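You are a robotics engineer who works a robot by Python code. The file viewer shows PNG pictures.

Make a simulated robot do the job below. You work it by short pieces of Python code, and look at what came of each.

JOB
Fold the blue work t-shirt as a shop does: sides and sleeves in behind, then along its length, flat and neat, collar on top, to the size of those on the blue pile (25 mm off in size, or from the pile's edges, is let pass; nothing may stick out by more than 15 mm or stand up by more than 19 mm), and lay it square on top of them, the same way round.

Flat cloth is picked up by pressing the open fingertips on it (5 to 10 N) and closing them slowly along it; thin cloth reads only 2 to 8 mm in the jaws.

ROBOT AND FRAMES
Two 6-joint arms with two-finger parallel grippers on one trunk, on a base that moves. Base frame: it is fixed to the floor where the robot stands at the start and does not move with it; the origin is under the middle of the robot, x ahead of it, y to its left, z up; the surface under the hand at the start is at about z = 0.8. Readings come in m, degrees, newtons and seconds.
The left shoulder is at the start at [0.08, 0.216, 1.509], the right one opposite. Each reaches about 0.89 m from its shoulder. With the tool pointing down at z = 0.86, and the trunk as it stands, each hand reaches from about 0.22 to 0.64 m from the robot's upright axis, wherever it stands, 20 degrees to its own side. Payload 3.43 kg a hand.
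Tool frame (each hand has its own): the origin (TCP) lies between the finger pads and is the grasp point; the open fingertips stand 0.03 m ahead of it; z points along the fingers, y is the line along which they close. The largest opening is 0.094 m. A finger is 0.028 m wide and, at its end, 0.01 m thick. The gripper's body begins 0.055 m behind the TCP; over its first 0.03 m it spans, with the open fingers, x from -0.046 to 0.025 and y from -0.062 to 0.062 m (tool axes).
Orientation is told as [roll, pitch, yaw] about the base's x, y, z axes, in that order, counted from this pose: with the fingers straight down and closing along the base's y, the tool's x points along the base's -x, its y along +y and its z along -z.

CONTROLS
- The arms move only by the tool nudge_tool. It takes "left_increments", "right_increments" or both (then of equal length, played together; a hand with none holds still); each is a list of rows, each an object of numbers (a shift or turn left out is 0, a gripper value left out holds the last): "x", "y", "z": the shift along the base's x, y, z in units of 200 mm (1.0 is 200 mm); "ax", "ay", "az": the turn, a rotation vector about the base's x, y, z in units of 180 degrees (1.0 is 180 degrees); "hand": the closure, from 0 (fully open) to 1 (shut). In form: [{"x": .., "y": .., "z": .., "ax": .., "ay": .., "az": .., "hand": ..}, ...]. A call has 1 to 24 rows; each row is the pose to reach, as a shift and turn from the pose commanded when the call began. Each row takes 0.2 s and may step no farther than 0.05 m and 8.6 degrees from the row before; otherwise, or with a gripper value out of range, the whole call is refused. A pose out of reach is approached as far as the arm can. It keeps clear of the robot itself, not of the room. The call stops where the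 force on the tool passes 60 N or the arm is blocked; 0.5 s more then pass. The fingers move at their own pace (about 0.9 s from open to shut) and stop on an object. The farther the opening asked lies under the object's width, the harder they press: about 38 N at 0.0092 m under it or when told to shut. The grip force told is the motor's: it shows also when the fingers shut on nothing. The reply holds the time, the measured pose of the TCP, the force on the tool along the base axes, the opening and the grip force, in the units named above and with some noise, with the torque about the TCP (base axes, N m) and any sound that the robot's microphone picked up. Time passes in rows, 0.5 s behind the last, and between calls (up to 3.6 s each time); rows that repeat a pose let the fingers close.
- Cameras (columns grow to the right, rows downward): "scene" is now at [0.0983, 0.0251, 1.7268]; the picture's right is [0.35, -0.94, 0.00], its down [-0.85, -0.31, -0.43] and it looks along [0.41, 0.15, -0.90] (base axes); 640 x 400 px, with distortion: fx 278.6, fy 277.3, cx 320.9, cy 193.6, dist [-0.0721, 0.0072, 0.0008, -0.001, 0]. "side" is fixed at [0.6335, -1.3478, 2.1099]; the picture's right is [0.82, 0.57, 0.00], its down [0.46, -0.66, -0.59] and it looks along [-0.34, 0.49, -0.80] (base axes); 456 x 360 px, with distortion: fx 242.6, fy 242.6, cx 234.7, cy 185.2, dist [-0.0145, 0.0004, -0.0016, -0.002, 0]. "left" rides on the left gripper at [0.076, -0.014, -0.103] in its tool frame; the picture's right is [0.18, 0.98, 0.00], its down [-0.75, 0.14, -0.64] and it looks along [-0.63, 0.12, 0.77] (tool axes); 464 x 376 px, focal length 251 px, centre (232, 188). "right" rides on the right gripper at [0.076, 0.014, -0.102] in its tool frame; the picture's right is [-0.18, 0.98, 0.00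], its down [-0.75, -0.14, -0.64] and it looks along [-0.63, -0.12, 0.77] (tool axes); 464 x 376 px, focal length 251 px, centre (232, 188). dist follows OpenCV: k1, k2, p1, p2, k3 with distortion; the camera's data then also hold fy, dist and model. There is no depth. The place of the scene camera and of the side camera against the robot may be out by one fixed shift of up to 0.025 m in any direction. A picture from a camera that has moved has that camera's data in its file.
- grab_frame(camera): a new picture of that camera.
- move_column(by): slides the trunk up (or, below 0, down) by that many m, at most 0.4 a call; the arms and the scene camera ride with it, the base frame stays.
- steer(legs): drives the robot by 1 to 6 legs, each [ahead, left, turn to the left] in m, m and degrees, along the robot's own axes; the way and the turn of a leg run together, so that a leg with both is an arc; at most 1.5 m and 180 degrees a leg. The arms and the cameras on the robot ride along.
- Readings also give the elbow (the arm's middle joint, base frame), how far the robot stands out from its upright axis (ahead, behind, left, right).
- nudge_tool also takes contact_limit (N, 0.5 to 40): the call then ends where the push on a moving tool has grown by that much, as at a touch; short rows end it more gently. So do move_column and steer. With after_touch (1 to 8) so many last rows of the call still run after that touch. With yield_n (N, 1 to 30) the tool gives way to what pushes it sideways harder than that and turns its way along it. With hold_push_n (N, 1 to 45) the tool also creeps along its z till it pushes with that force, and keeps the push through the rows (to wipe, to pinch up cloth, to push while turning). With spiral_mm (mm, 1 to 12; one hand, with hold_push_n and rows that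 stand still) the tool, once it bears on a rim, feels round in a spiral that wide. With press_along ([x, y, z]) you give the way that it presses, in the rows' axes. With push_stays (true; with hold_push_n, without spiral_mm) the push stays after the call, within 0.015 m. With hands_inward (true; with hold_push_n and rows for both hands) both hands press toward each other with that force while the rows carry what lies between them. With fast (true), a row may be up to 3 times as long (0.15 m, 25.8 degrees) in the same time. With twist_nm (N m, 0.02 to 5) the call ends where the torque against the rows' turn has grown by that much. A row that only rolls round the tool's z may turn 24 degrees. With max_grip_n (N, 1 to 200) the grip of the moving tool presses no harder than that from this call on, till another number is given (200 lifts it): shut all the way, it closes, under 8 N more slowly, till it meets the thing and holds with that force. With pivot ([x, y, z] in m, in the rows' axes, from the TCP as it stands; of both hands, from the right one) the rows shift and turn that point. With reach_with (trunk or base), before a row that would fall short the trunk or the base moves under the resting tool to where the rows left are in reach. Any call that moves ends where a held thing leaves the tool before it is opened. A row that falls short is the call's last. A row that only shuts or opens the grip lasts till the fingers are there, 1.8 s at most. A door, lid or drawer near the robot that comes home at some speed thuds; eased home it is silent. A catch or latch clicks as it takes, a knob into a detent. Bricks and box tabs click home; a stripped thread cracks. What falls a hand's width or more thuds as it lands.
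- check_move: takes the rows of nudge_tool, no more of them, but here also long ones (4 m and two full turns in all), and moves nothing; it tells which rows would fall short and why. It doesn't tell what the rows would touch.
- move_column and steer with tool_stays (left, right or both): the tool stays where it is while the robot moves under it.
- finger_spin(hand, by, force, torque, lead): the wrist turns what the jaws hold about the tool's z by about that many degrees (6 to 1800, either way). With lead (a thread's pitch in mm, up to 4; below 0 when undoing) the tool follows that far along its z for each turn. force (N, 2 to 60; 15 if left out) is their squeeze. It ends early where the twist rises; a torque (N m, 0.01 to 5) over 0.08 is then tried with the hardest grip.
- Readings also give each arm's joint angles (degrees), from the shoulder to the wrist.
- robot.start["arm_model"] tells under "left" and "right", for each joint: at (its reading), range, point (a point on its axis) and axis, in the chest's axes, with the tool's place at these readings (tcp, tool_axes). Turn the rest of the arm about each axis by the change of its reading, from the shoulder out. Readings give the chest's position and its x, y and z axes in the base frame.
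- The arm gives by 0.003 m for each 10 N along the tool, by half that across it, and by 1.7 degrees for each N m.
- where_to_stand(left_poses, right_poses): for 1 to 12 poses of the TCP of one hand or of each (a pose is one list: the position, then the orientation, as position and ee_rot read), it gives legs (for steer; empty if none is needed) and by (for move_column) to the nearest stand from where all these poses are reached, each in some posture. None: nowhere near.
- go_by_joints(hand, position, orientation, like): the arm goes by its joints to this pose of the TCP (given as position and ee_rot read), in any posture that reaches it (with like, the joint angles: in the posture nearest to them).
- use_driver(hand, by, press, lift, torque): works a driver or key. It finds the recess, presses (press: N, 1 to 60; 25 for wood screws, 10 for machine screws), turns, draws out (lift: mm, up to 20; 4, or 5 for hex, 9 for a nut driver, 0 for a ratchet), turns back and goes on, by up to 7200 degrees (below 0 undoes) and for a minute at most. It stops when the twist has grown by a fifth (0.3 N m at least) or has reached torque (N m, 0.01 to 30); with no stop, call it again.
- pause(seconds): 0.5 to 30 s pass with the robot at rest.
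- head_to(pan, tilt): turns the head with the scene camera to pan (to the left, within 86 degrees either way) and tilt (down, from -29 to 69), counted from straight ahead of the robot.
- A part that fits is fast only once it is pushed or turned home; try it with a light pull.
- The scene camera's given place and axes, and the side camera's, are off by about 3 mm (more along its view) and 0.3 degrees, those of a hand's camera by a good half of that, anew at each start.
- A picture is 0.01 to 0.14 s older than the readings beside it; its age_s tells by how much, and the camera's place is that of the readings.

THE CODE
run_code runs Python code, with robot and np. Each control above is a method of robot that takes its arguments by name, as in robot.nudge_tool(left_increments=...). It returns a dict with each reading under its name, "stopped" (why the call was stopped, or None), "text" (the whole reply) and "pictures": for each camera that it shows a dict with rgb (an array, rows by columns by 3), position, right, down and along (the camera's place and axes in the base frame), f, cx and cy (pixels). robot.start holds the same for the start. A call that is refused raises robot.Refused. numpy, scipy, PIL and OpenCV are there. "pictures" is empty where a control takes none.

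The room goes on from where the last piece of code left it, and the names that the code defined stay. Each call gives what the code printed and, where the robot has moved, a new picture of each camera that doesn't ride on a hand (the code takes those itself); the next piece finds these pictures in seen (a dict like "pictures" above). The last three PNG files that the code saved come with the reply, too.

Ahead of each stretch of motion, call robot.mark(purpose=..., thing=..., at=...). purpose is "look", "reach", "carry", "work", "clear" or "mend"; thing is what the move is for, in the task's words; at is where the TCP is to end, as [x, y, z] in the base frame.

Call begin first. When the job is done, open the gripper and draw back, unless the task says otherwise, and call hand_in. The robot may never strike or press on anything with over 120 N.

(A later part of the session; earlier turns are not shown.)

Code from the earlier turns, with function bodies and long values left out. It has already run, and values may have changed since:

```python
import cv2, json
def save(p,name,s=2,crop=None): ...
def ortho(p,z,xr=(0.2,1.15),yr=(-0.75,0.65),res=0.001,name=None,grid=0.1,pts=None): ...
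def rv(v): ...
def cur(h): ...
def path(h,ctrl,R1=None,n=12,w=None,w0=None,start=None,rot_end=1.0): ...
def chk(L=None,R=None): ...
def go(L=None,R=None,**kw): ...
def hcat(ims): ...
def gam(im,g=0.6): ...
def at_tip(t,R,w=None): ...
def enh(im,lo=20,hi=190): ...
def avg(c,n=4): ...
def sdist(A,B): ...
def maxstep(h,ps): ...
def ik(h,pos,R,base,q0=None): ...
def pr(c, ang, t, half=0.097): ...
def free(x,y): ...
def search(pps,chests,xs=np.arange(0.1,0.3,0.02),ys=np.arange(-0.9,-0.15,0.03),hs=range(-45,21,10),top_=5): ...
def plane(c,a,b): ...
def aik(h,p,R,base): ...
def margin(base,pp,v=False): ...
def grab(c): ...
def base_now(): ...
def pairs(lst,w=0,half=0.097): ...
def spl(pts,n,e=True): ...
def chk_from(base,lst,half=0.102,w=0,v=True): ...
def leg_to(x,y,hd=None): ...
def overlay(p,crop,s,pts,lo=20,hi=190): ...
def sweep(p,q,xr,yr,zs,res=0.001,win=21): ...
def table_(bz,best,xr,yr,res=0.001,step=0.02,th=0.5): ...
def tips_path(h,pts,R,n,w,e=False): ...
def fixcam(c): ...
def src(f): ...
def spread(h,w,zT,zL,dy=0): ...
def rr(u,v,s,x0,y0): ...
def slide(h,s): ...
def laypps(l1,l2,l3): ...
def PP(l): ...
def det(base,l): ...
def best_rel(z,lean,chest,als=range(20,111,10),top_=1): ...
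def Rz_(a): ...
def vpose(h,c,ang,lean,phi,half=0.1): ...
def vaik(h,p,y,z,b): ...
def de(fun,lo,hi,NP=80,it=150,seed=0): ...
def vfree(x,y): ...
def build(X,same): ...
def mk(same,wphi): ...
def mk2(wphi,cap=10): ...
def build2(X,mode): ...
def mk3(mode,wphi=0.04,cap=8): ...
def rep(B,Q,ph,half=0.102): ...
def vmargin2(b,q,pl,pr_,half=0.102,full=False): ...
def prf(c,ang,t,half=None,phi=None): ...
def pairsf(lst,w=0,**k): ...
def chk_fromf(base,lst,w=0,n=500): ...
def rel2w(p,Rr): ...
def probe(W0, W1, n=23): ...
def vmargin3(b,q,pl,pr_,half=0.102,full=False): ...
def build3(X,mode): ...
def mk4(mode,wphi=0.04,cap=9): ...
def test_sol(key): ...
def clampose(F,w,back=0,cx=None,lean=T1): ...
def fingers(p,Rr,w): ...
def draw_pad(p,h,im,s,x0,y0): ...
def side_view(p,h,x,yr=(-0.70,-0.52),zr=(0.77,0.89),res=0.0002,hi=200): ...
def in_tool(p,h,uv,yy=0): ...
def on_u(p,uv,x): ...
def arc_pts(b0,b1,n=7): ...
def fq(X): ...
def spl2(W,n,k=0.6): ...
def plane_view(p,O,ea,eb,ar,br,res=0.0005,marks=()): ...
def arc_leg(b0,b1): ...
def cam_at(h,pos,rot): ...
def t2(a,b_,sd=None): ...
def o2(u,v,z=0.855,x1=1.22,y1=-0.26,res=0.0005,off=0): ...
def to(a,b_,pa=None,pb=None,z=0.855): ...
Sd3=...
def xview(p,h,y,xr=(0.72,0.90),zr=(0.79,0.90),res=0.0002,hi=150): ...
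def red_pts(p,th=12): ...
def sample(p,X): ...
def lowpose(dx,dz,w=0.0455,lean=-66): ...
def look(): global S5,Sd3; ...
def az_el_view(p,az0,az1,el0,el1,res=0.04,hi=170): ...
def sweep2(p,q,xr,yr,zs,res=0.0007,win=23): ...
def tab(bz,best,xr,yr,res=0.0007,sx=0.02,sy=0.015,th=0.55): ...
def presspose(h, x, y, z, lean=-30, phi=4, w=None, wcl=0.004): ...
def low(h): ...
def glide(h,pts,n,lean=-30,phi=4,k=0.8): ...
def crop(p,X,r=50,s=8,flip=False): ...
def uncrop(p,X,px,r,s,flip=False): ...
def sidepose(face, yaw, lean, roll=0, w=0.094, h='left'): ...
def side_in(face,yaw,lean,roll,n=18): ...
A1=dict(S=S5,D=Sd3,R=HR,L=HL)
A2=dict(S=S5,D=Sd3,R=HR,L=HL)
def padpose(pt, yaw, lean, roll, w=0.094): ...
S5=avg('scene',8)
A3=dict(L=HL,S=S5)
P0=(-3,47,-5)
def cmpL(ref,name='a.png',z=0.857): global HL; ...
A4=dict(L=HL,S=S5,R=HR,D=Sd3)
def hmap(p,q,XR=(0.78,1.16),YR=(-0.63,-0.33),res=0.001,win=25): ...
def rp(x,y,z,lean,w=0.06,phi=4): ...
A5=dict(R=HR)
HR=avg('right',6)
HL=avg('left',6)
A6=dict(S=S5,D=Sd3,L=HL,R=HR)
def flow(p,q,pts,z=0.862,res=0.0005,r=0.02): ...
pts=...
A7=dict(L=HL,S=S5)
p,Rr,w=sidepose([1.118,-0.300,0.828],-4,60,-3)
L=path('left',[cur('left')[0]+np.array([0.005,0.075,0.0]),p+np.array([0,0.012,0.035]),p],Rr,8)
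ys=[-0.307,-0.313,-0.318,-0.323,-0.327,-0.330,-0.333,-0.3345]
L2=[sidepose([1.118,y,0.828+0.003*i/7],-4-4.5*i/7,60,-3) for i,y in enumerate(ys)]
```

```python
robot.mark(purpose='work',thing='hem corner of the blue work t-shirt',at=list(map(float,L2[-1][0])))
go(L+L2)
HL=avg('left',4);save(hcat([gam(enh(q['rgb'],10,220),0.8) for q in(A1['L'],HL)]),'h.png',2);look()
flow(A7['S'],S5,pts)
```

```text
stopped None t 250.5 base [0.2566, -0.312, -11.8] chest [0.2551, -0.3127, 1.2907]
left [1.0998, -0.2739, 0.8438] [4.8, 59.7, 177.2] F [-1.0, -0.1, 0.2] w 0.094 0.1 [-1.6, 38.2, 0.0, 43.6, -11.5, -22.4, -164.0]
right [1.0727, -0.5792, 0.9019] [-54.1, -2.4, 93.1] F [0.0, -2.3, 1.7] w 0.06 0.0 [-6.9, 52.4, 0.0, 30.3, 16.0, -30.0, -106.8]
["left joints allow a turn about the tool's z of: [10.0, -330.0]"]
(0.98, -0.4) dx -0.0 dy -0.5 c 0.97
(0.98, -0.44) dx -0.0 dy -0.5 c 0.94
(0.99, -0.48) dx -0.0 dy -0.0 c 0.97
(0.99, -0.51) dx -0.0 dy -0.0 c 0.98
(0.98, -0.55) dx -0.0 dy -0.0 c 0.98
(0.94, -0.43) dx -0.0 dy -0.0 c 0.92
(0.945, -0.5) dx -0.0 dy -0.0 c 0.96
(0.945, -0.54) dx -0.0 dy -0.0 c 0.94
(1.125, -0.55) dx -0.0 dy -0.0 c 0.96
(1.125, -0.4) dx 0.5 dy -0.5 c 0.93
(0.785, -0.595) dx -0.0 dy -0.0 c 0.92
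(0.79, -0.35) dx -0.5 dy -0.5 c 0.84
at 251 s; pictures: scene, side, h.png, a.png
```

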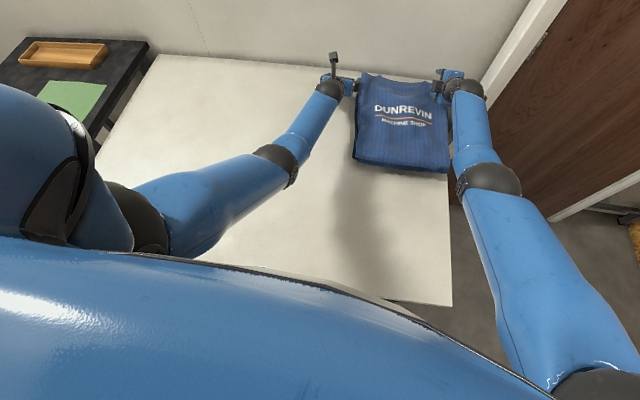

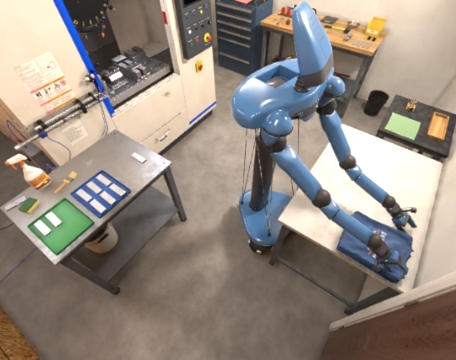

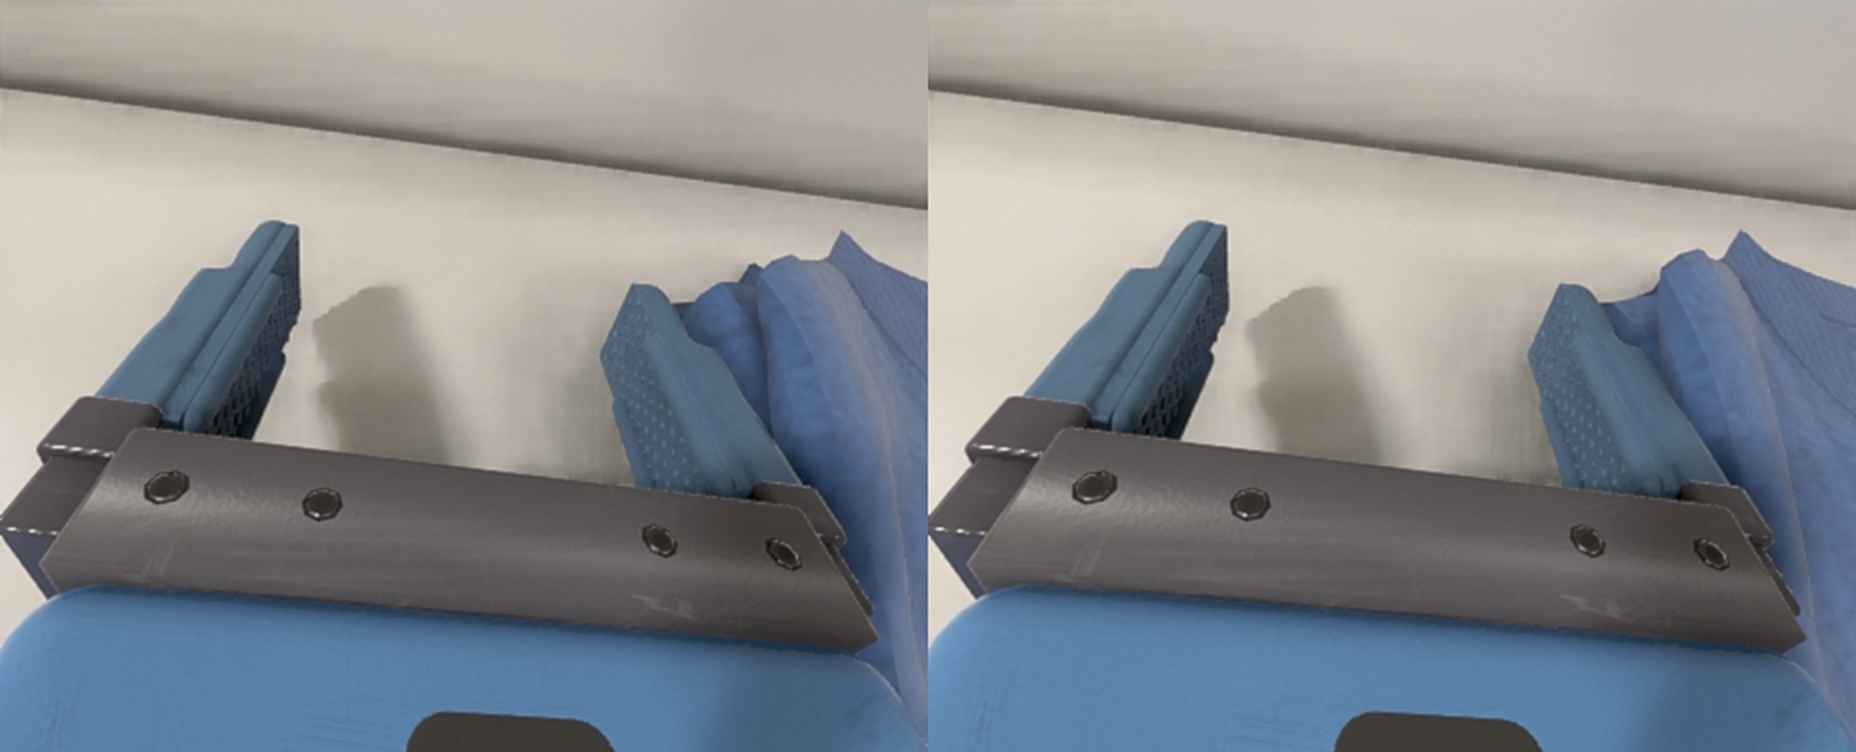

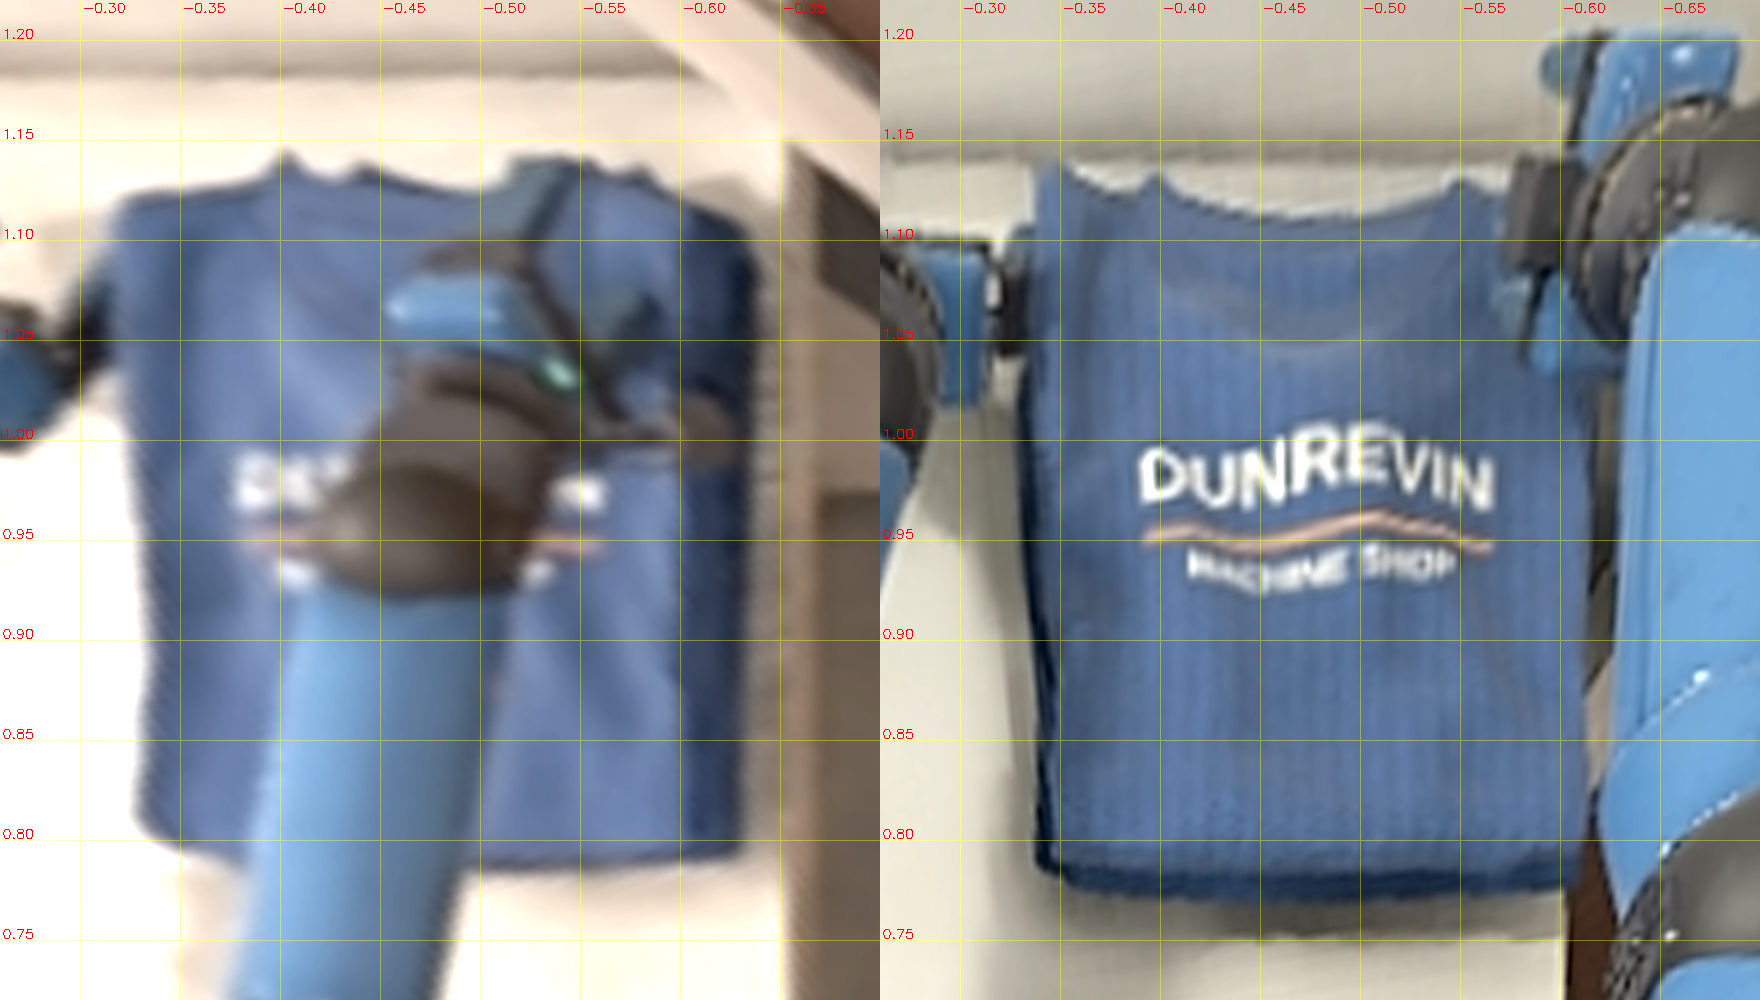

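```python
A8=dict(L=HL,S=S5)
L=[sidepose([1.118,y,z],yw,60,-3) for y,z,yw in[(-0.3365,0.832,-8.5),(-0.338,0.833,-8.5),(-0.338,0.833,-8.5),(-0.335,0.833,-8),(-0.329,0.834,-7),(-0.319,0.836,-6),(-0.308,0.841,-5)]]
p,Rr,w=padpose([1.045,-0.335,0.905],-2,47,-5)
L+=path('left',[L[-1][0]+np.array([-0.01,0.03,0.05]),p+np.array([0.01,0.03,0]),p],Rr,7,start=L[-1][:2])
r=chk(L);print(maxstep('left',L))
if 'fall short' not in r['text']:
    robot.mark(purpose='clear',thing='hem corner of the blue work t-shirt',at=list(map(float,L[-1][0])))
    go(L)
    cmpL(A7['L'],'h.png');look();print(HL['position'],A7['L']['position'])
    flow(A7['S'],S5,pts)
```

```text
every row is in reach
(np.float64(0.0227), np.float64(2.11))
stopped None t 253.8 base [0.2566, -0.312, -11.8] chest [0.2549, -0.3129, 1.2907]
left [1.0296, -0.2875, 0.9313] [5.6, 47.2, -174.5] F [-0.6, -0.9, 0.9] w 0.094 0.1 [-6.3, 30.6, 0.0, 79.2, -13.0, -64.1, -158.1]
right [1.0726, -0.5795, 0.9019] [-54.1, -2.4, 93.1] F [-0.1, -2.6, 1.5] w 0.06 0.0 [-6.9, 52.4, 0.0, 30.3, 16.0, -30.0, -106.8]
["left joints allow a turn about the tool's z of: [10.0, -330.0]"]
[ 1.0064 -0.2655  1.0557] [ 1.0468 -0.2804  1.0317]
(0.98, -0.4) dx 0.5 dy -2.0 c 0.95
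(0.98, -0.44) dx -0.0 dy -1.5 c 0.93
(0.99, -0.48) dx -0.0 dy -2.0 c 0.94
(0.99, -0.51) dx -0.0 dy -1.5 c 0.93
(0.98, -0.55) dx -0.5 dy -1.5 c 0.93
(0.94, -0.43) dx 0.5 dy -1.0 c 0.91
(0.945, -0.5) dx -0.0 dy -1.5 c 0.95
(0.945, -0.54) dx -0.0 dy -1.0 c 0.89
(1.125, -0.55) dx 0.5 dy -2.0 c 0.92
(1.125, -0.4) dx 1.0 dy -3.5 c 0.97
(0.785, -0.595) dx -1.0 dy -0.0 c 0.88
(0.79, -0.35) dx -0.0 dy -0.5 c 0.95
at 254 s; pictures: scene, side, h.png, a.png
```

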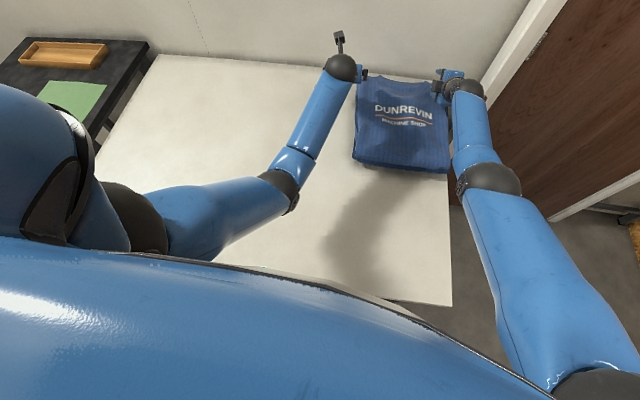

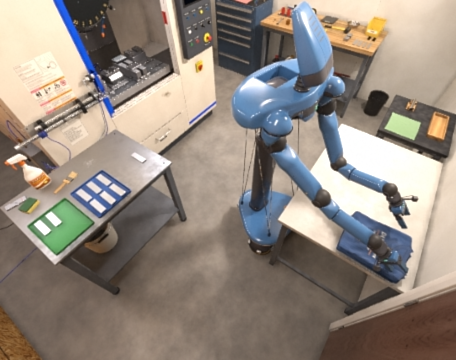

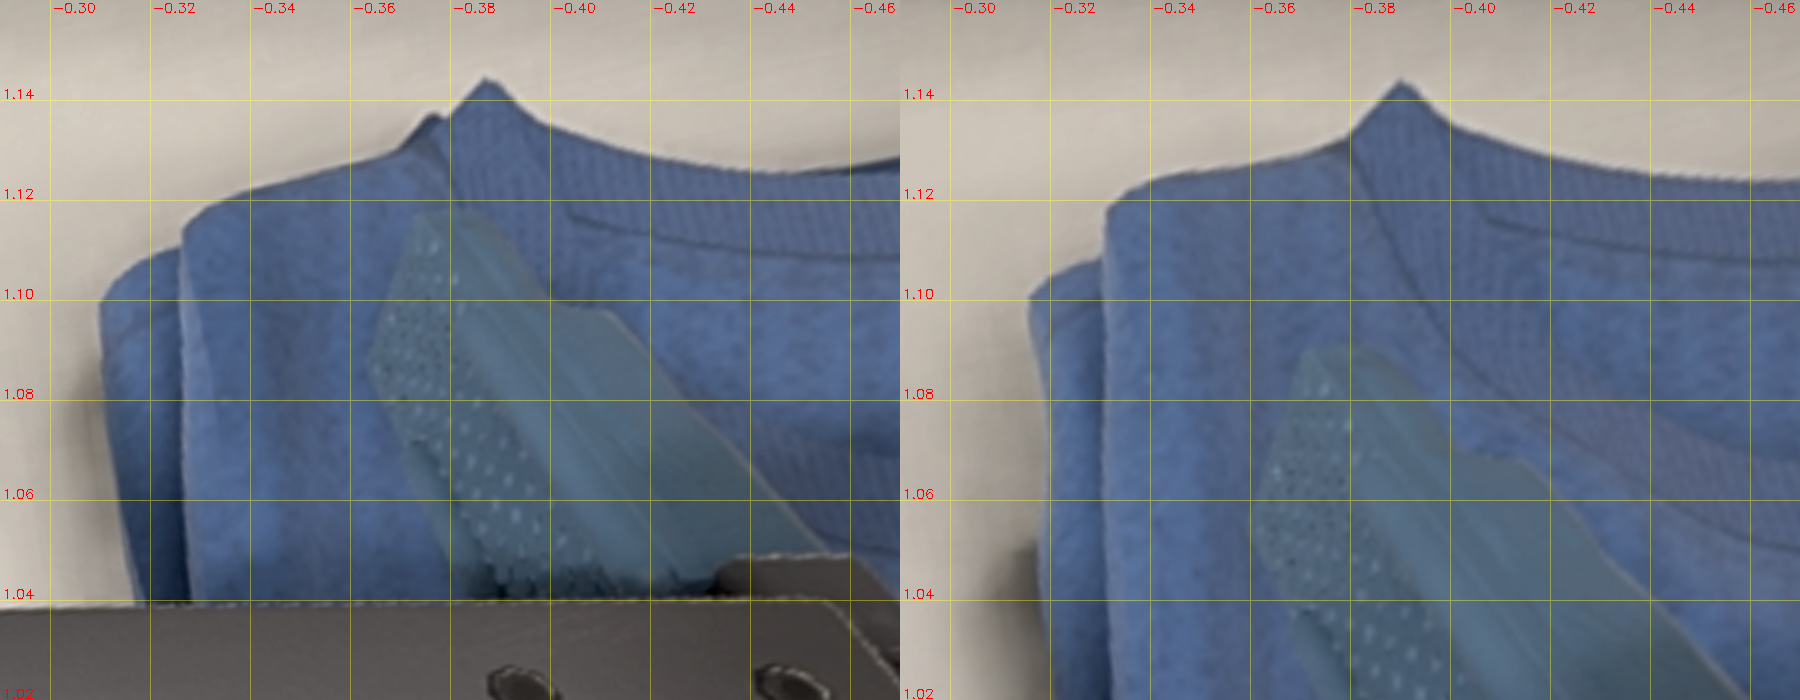

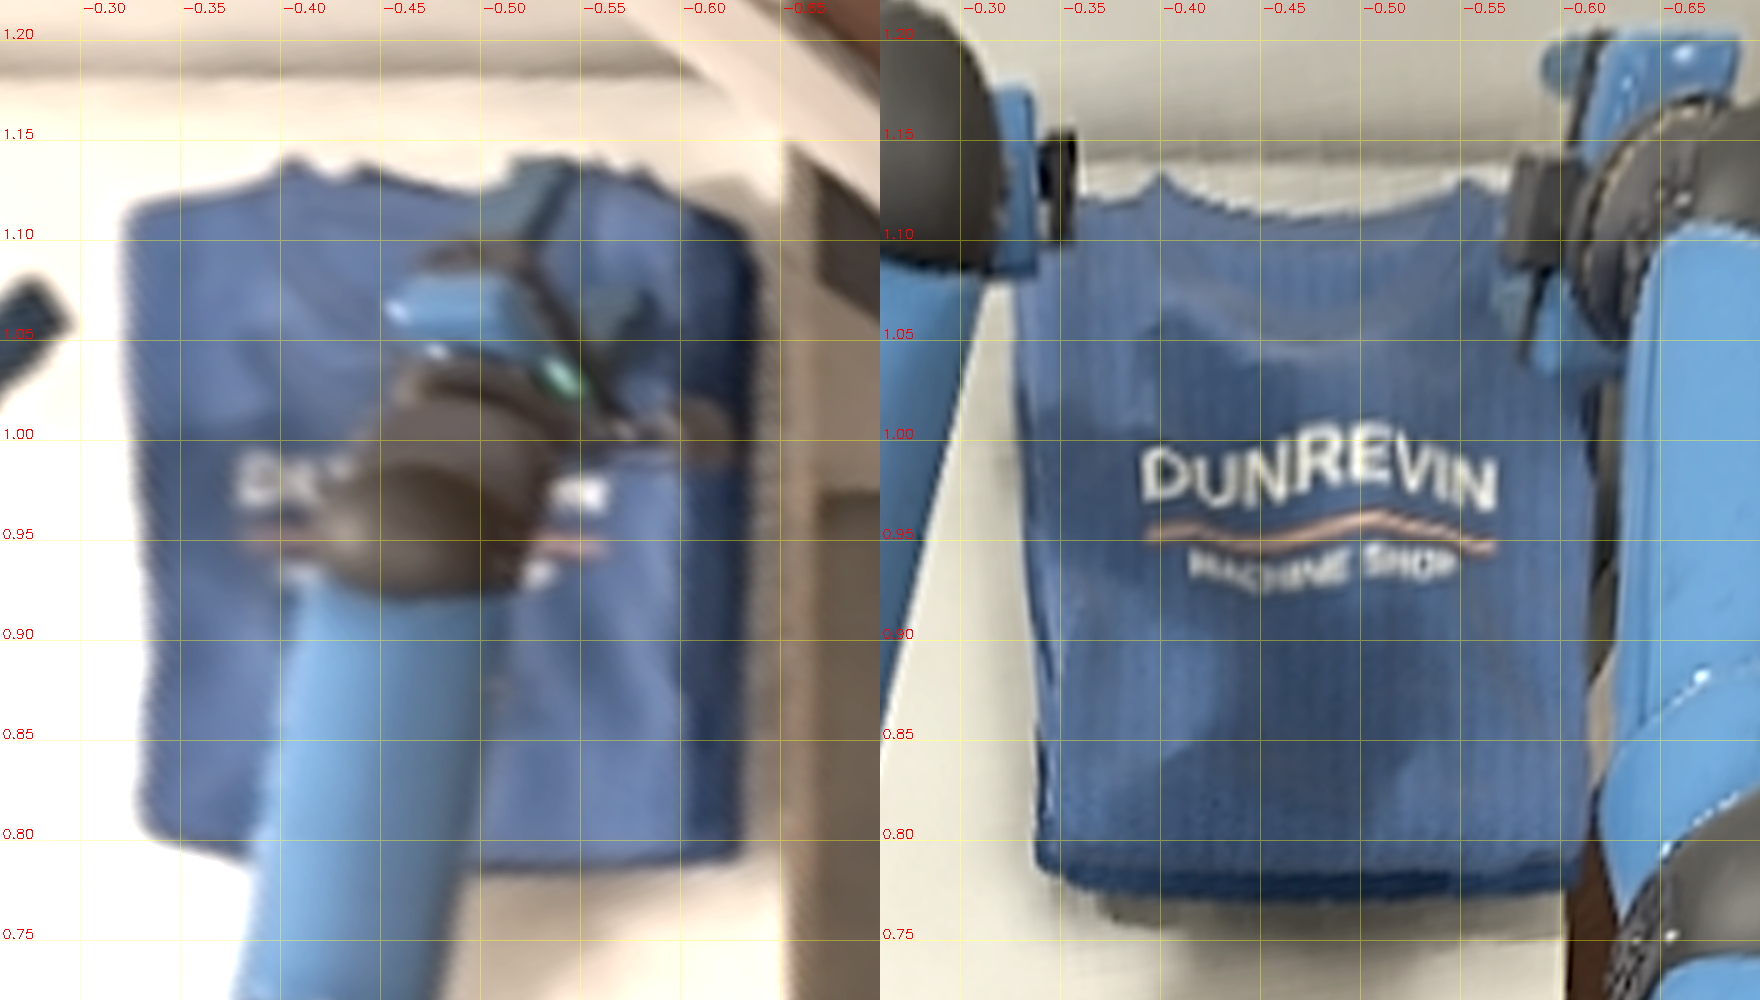

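```python
A9=dict(L=HL,S=S5)
P1=(-8,42,-5)
p,Rr,w=padpose([0.845,-0.392,0.895],*P1)
L=path('left',[(cur('left')[0]+p)/2+np.array([0,0,0.015]),p],Rr,9)
r=chk(L+[padpose([0.845,-0.392,0.85],*P1),padpose([0.83,-0.382,0.85],*P1)]);print(maxstep('left',L))
if 'fall short' not in r['text']:
    robot.mark(purpose='reach',thing='near left part of the blue work t-shirt',at=list(map(float,L[-1][0])))
    go(L)
    HL=avg('left',8);save(gam(enh(HL['rgb'],10,220),0.8),'h.png',3)
    XR=(0.80,1.16);YR=(-0.60,-0.32)
    Z,C=sweep2(A9['L'],HL,XR,YR,np.arange(0.835,0.895,0.001));tab(Z,C,XR,YR,th=0.45)
    Z,C=sweep2(A9['S'],HL,XR,YR,np.arange(0.835,0.895,0.001),win=31);tab(Z,C,XR,YR,th=0.5)
```

```text
every row is in reach
(np.float64(0.0277), np.float64(0.97))
stopped None t 256.0 base [0.2566, -0.312, -11.8] chest [0.2547, -0.3129, 1.2907]
left [0.8369, -0.3418, 0.9227] [4.5, 41.8, 178.9] F [-0.7, -1.0, 0.4] w 0.094 0.0 [-20.5, 9.1, 0.0, 112.7, -16.2, -82.8, -154.2]
right [1.0724, -0.5794, 0.9021] [-54.1, -2.4, 93.1] F [-0.3, -2.6, 1.2] w 0.06 0.1 [-6.9, 52.4, 0.0, 30.3, 16.0, -30.0, -106.8]
["left joints allow a turn about the tool's z of: [10.0, -320.0]"]
      328  342  358  373  388  403  418  433  448  463  478  493  508  523  538  553  568  583  598
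1.15    .    .    .    .    .    .    .    .    .    .    .    .    .    .    .    .    .    .    .
1.13    .    .    .    .    .    .    .    .    .    .    .    .    .    .    .    .    .    .    .
1.11    .    .    .    .    .    .    .    .    .    .    .    .    .    .    .    .    .    .    .
1.09    .    .    .    .    .    .    .    .    .    .    .    .    .    .    .    .    .    .    .
1.07    .    .    .    .    .    .    .    .    .    .    .    .    .    .    .    .    .    .    .
1.05    .    .    .    .    .    .    .    .    .    .    .    .    .    .    .    .    .    .    .
1.03    .    .    .    .    .    .    .    .    .    .    .    .    .    .    .    .    .    .    .
1.01    .    .    .    .    .    .    .    .    .    .    .    .    .    .    .    .    .    .    .
0.99    .    .    .    .    .    .    .    .    .    .   73   73   72   50    .    .    .    .    .
0.97    .    .    .    .    .    .    .   40   37   36    .   73   72    .   47    .    .    .    .
0.95    .    .    .    .    .   74   61   69   70   73   58   71   71   43    .    .    .    .    .
0.93    .    .    .    .   81    .    .   41   37   35   35   37   38   44    .    .    .    .    .
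0.91    .    .    .    .    .    .    .    .    .    .    .    .    .    .    .    .    .    .    .
0.89    .    .    .    .    .    .    .    .    .    .    .    .    .    .    .    .    .    .    .
0.87    .    .    .    .    .    .    .    .    .    .    .    .    .    .    .    .    .    .    .
0.85    .    .    .    .    .    .    .    .    .    .    .    .    .    .    .    .    .    .    .
0.83    .    .    .    .    .    .    .    .    .    .    .    .    .    .    .    .    .    .    .
0.81    .    .    .    .    .    .    .    .    .    .    .    .    .    .    .    .    .    .    .
      328  342  358  373  388  403  418  433  448  463  478  493  508  523  538  553  568  583  598
1.15    .    .    .    .    .    .    .    .    .    .    .    .    .    .    .    .    .    .    .
1.13    .    .    .    .    .    .    .    .    .    .    .    .    .    .    .    .    .    .    .
1.11    .    .    .    .    .    .    .    .    .    .    .    .    .    .    .    .    .    .    .
1.09    .    .    .    .    .    .    .    .    .    .    .    .    .    .    .    .    .    .    .
1.07    .    .    .    .    .    .    .    .    .    .    .    .    .    .    .    .    .    .    .
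1.05    .    .    .    .    .    .    .    .    .    .    .    .    .    .    .    .    .    .    .
1.03    .    .    .    .    .    .    .    .    .    .    .    .    .    .    .    .    .    .    .
1.01    .    .    .    .    .    .    .    .    .    .   40    .    .   35    .    .    .    .    .
0.99    .    .    .    .    .    .   52   52    .   62   40    .    .   78    .   58    .    .    .
0.97   46   42    .    .   53   46   45   39   40   61   48   56   55    .   39    .    .    .    .
0.95    .    .    .   51   50   48    .    .    .   47   55   59    .    .    .    .    .    .    .
0.93   46   73    .    .    .   61   58   43   35    .    .    .    .    .   41    .    .    .    .
0.91   52   82   60    .    .   57    .    .    .    .    .    .    .    .    .    .    .    .    .
0.89   95   95   58    .   53   55   59   60    .    .    .    .    .    .    .    .    .    .    .
0.87    .    .   56    .   93   54    .    .    .    .    .    .    .    .    .    .    .    .    .
0.85    .    .    .   59   57    .    .    .    .    .    .    .    .    .    .    .    .    .    .
0.83    .    .   59    .    .    .    .    .    .    .    .    .    .    .    .    .    .    .    .
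0.81    .    .    .    .    .    .    .    .    .    .    .    .    .    .    .    .    .    .    .
at 256 s; pictures: scene, side, h.png
```

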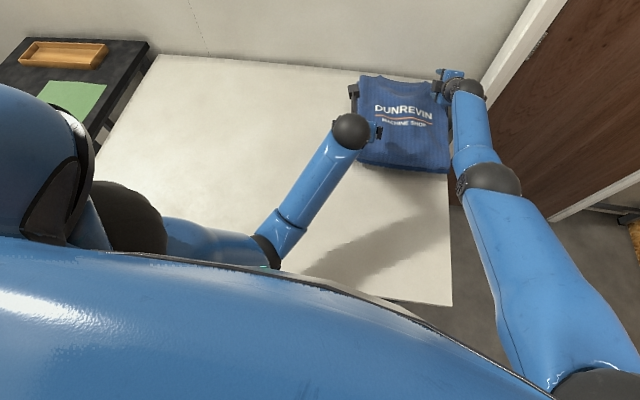

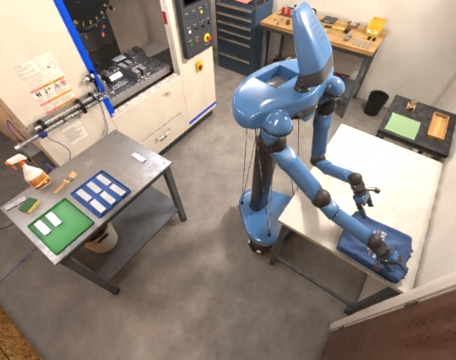

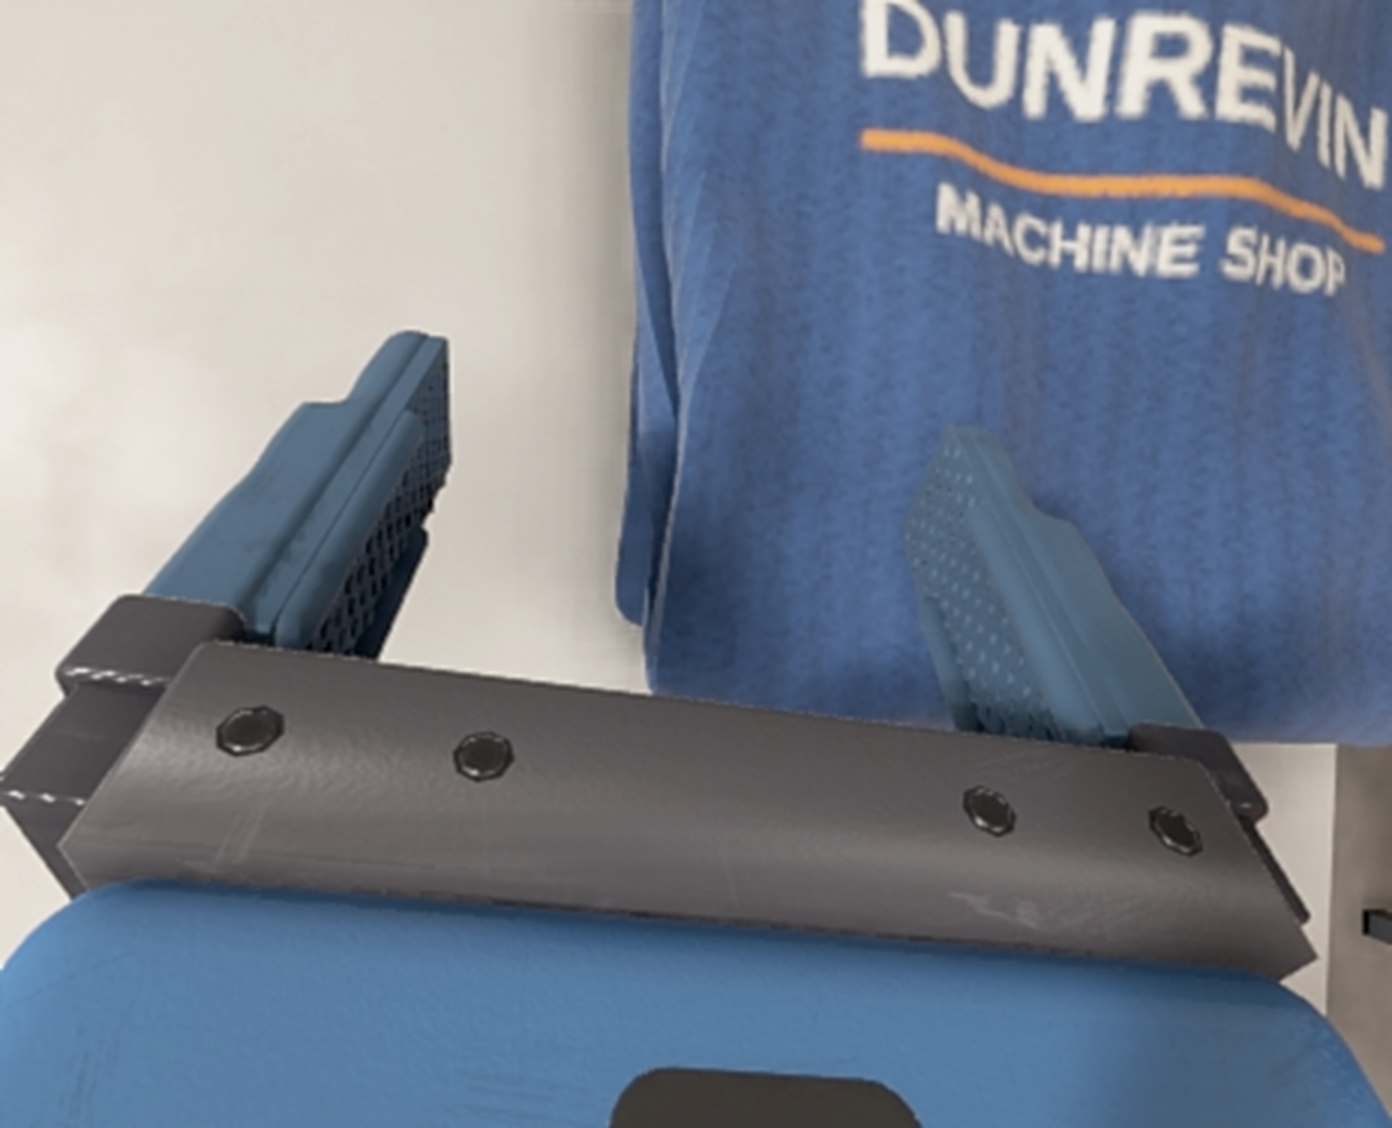

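```python
A10=dict(L=HL)
S5=avg('scene',8);S5['position']=S5['position']+np.array([0.002,-0.003,0]);A10['S']=S5
L=[padpose([x,y,z],*P1) for x,y,z in[(0.845,-0.392,0.882),(0.845,-0.392,0.868),(0.845,-0.392,0.858),(0.8445,-0.392,0.853),(0.843,-0.391,0.851),(0.8405,-0.389,0.851),(0.838,-0.387,0.851),(0.8355,-0.385,0.851)]]
robot.mark(purpose='work',thing='top half of the blue work t-shirt',at=list(map(float,L[-1][0])))
go(L)
HL=avg('left',8);look()
save(hcat([gam(enh(ortho(q,0.858,(0.78,1.02),(-0.56,-0.32),0.0003,grid=0.02),10,220),0.8) for q in(A10['L'],HL)]),'h.png',1)
flow(A10['S'],S5,pts)
```

```text
stopped None t 258.1 base [0.2566, -0.312, -11.8] chest [0.2549, -0.3131, 1.2907]
left [0.8291, -0.3358, 0.8785] [4.6, 41.8, 178.4] F [0.2, -1.5, 1.3] w 0.094 0.1 [-20.2, 5.0, 0.0, 109.5, -16.0, -75.5, -152.8]
right [1.0726, -0.5796, 0.9019] [-54.1, -2.4, 93.1] F [-0.4, -2.5, 1.3] w 0.06 0.0 [-6.9, 52.4, 0.0, 30.3, 16.0, -30.0, -106.8]
["left joints allow a turn about the tool's z of: [20.0, -320.0]"]
(0.98, -0.4) dx -0.5 dy 0.5 c 0.98
(0.98, -0.44) dx -0.0 dy 0.5 c 0.93
(0.99, -0.48) dx -1.0 dy 0.5 c 0.96
(0.99, -0.51) dx -1.0 dy -0.0 c 0.96
(0.98, -0.55) dx -0.5 dy -0.0 c 0.97
(0.94, -0.43) dx 0.5 dy 1.5 c 0.78
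(0.945, -0.5) dx -1.0 dy 0.5 c 0.94
(0.945, -0.54) dx -0.5 dy -0.0 c 0.90
(1.125, -0.55) dx -0.0 dy -0.0 c 0.93
(1.125, -0.4) dx -0.5 dy -0.0 c 0.98
(0.785, -0.595) dx -0.5 dy -0.0 c 0.90
(0.79, -0.35) dx 14.0 dy -12.0 c 0.32
at 258 s; pictures: scene, side, a.png, h.png
```

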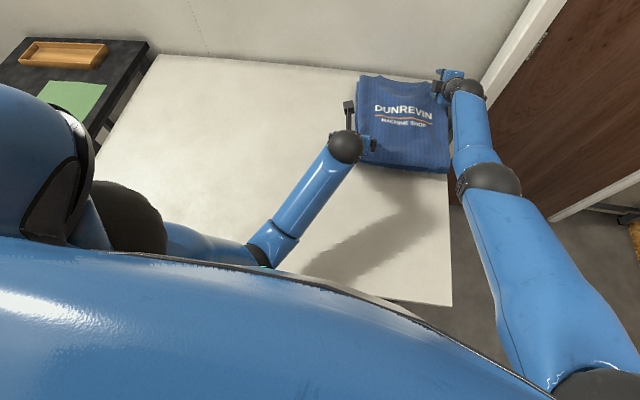

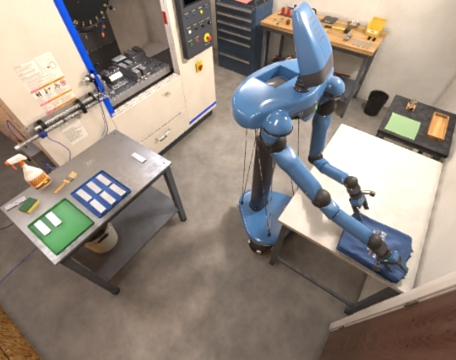

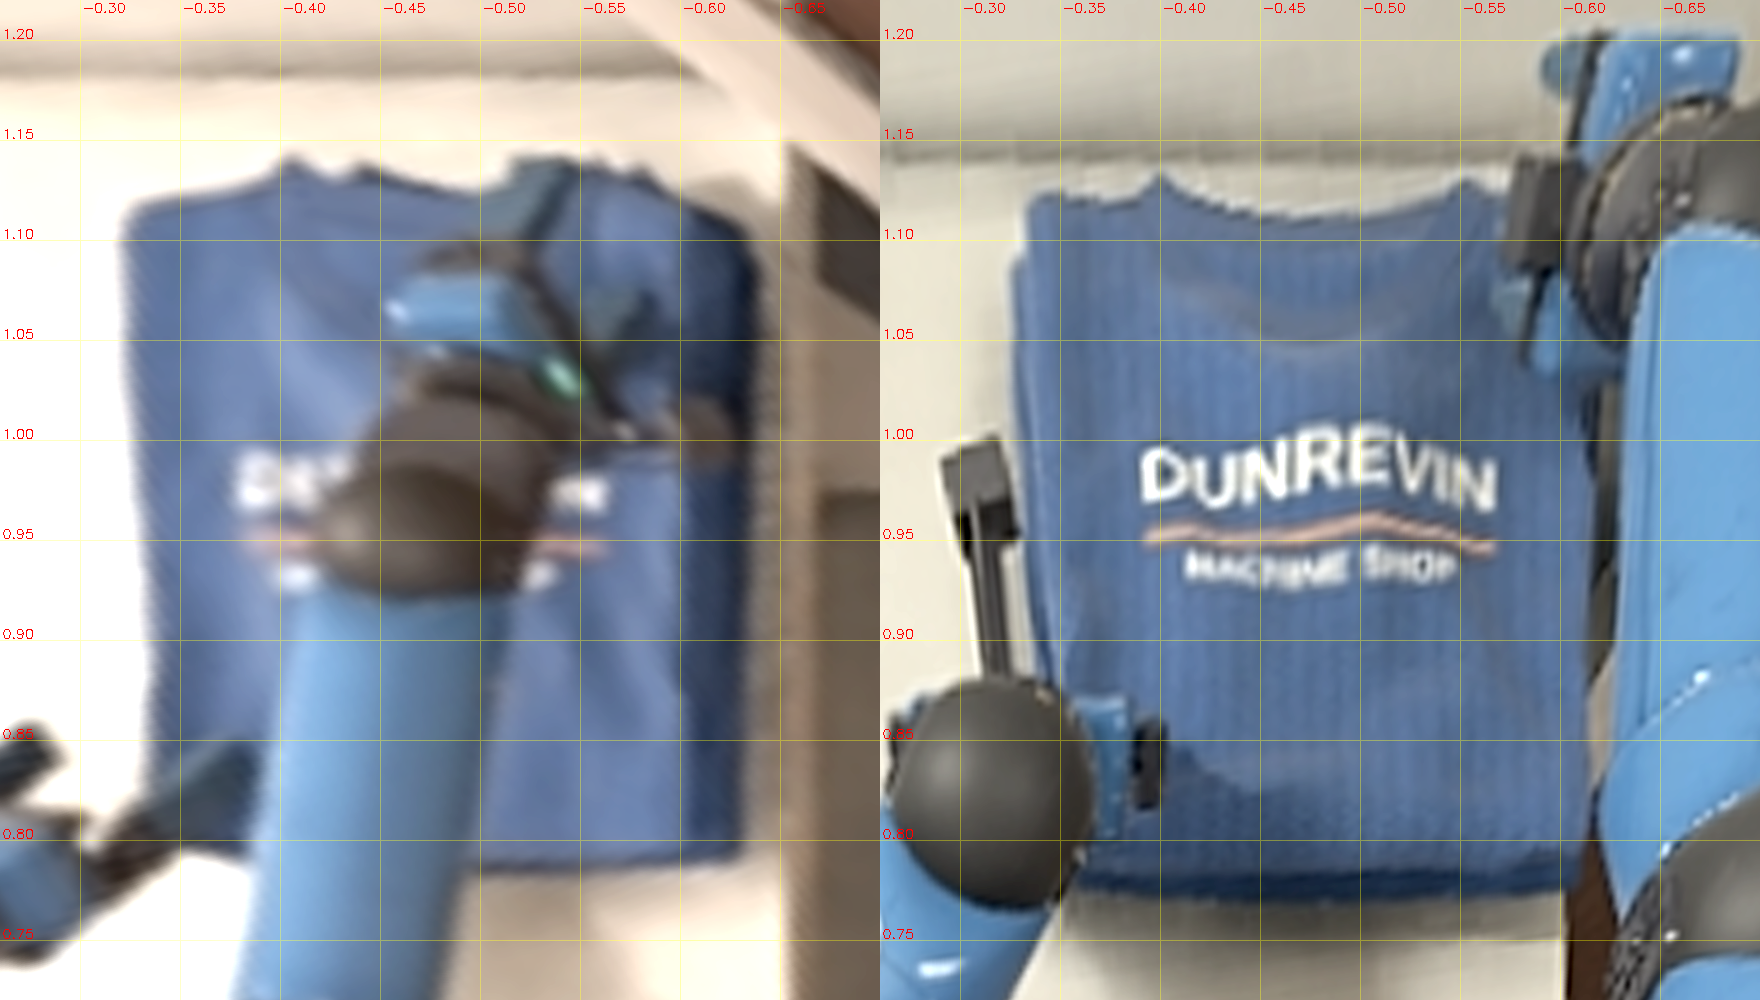

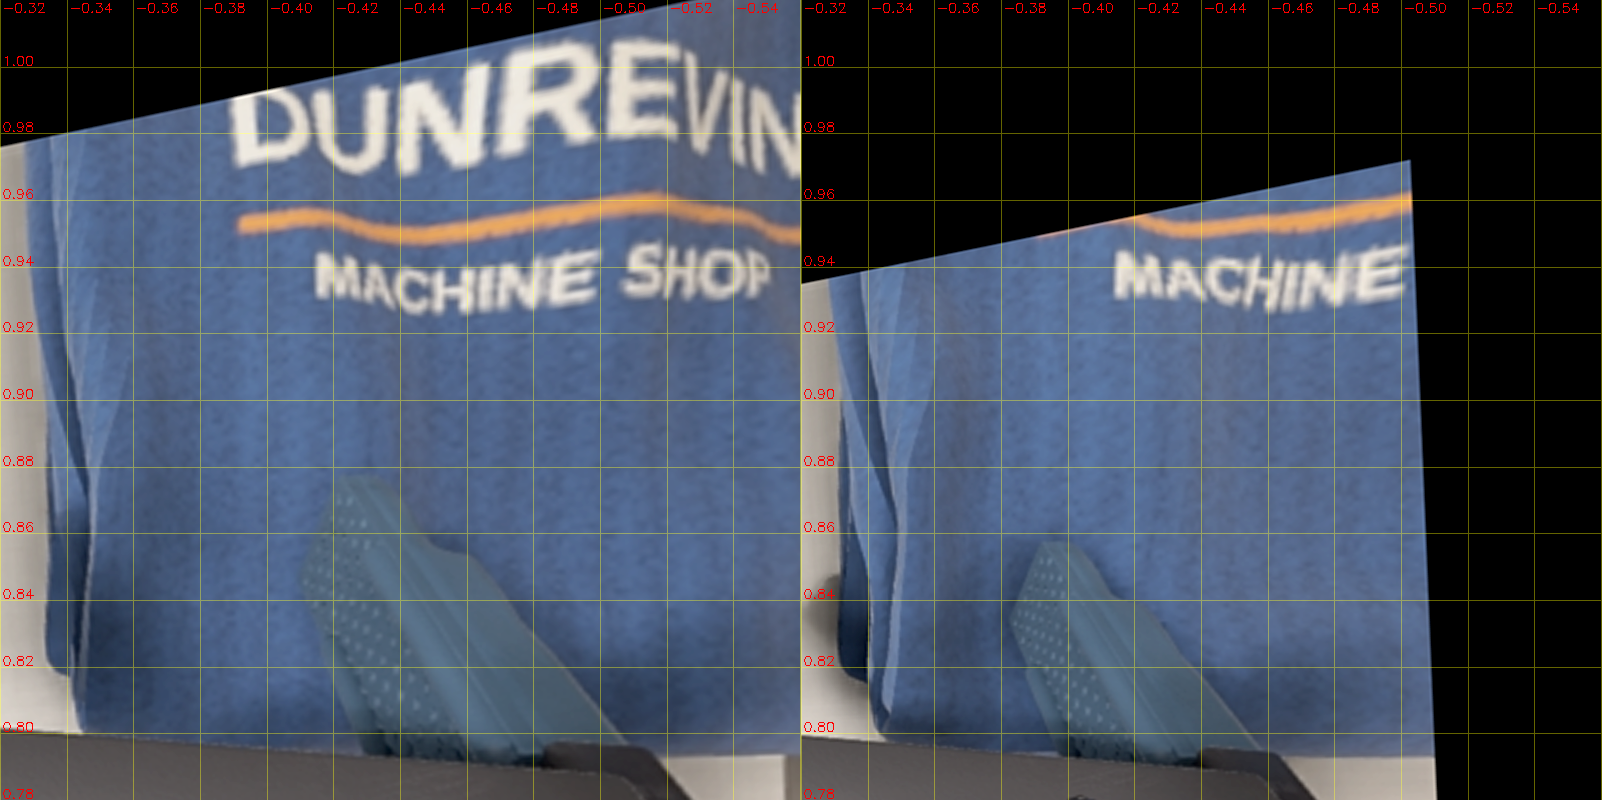

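```python
A11=dict(L=HL,S=S5)
def flatp(x,y,z,yaw=30,lean=-76,w=0.094):
    Rr=rv([0,0,yaw])@presspose('right',0,0,0,lean,0)[1];n=Rr[:,1]*np.sign(Rr[2,1])
    return at_tip(np.array([x,y,z])+n*(0.01+w/2),Rr,w)
p,Rr,w=flatp(1.03,-0.478,0.897)
R_=path('right',[cur('right')[0]+np.array([-0.005,0,0.075]),p+np.array([0.01,-0.02,0.015]),p],Rr,9,w=0.094,w0=0.06)
for q in R_:
    n=q[1][:,1]*np.sign(q[1][2,1]);print(np.round(q[0]+0.03*q[1][:,2]-(q[2]/2+0.01)*n,3))
print(maxstep('right',R_))
r=chk(None,R_+[flatp(1.03,-0.478,0.85),flatp(0.97,-0.515,0.89),flatp(0.97,-0.515,0.85),flatp(0.91,-0.555,0.89),flatp(0.91,-0.555,0.85)])
```

```text
[ 1.072 -0.576  0.866]
[ 1.07  -0.571  0.881]
[ 1.064 -0.56   0.895]
[ 1.057 -0.545  0.905]
[ 1.048 -0.527  0.909]
[ 1.04  -0.509  0.909]
[ 1.034 -0.494  0.906]
[ 1.031 -0.484  0.901]
[ 1.03  -0.478  0.897]
(np.float64(0.0209), np.float64(4.09))
every row is in reach
at 258 s; pictures: scene, side
```

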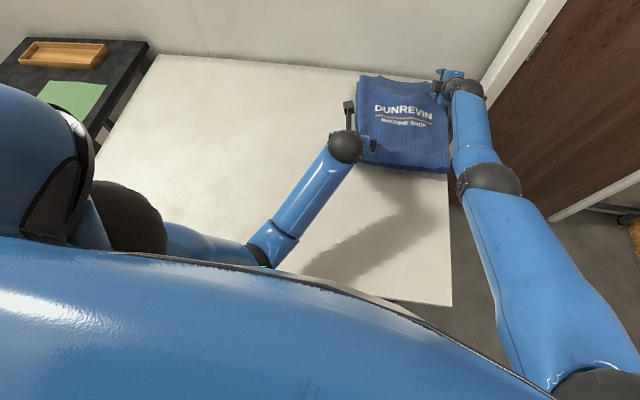

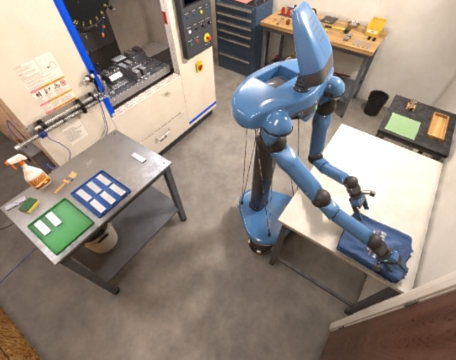

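```python
R2=[flatp(1.025,-0.480,z) for z in(0.885,0.874,0.865,0.858,0.854,0.852)]
robot.mark(purpose='work',thing='ridge in the blue work t-shirt',at=list(map(float,R2[-1][0])))
go(None,R_+R2)
HR=avg('right',6);HL=avg('left',6)
save(hcat([gam(enh(HL['rgb'],10,220),0.8),gam(enh(HR['rgb'][::-1,::-1],10,220),0.8)]),'h.png',2);look()
flow(A11['S'],S5,pts)
```

```text
stopped None t 261.5 base [0.2566, -0.312, -11.8] chest [0.2547, -0.3129, 1.2907]
left [0.8289, -0.3362, 0.8785] [4.6, 41.8, 178.5] F [0.2, -1.5, 1.4] w 0.094 0.0 [-20.3, 5.0, 0.0, 109.5, -16.0, -75.5, -152.8]
right [1.0128, -0.4871, 0.9151] [-75.9, 0.0, 120.4] F [-1.2, -3.5, 3.2] w 0.0934 0.2 [-6.9, 35.1, 0.0, 52.5, 69.4, -36.8, -164.7]
["right joints allow a turn about the tool's z of: [330.0, 0.0]"]
(0.98, -0.4) dx -0.0 dy -0.0 c 0.99
(0.98, -0.44) dx 1.0 dy -0.0 c 0.89
(0.99, -0.48) dx -9.5 dy 2.0 c 0.50
(0.99, -0.51) dx -7.0 dy 17.0 c 0.36
(0.98, -0.55) dx -10.0 dy 12.0 c 0.42
(0.94, -0.43) dx 0.5 dy 0.5 c 0.90
(0.945, -0.5) dx -1.5 dy 2.0 c 0.78
(0.945, -0.54) dx -0.5 dy -0.0 c 0.38
(1.125, -0.55) dx -1.0 dy -17.0 c 0.57
(1.125, -0.4) dx -0.0 dy -0.0 c 0.98
(0.785, -0.595) dx -20.0 dy 19.5 c 0.29
(0.79, -0.35) dx -0.0 dy -0.5 c 0.85
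at 262 s; pictures: scene, side, h.png, a.png
```

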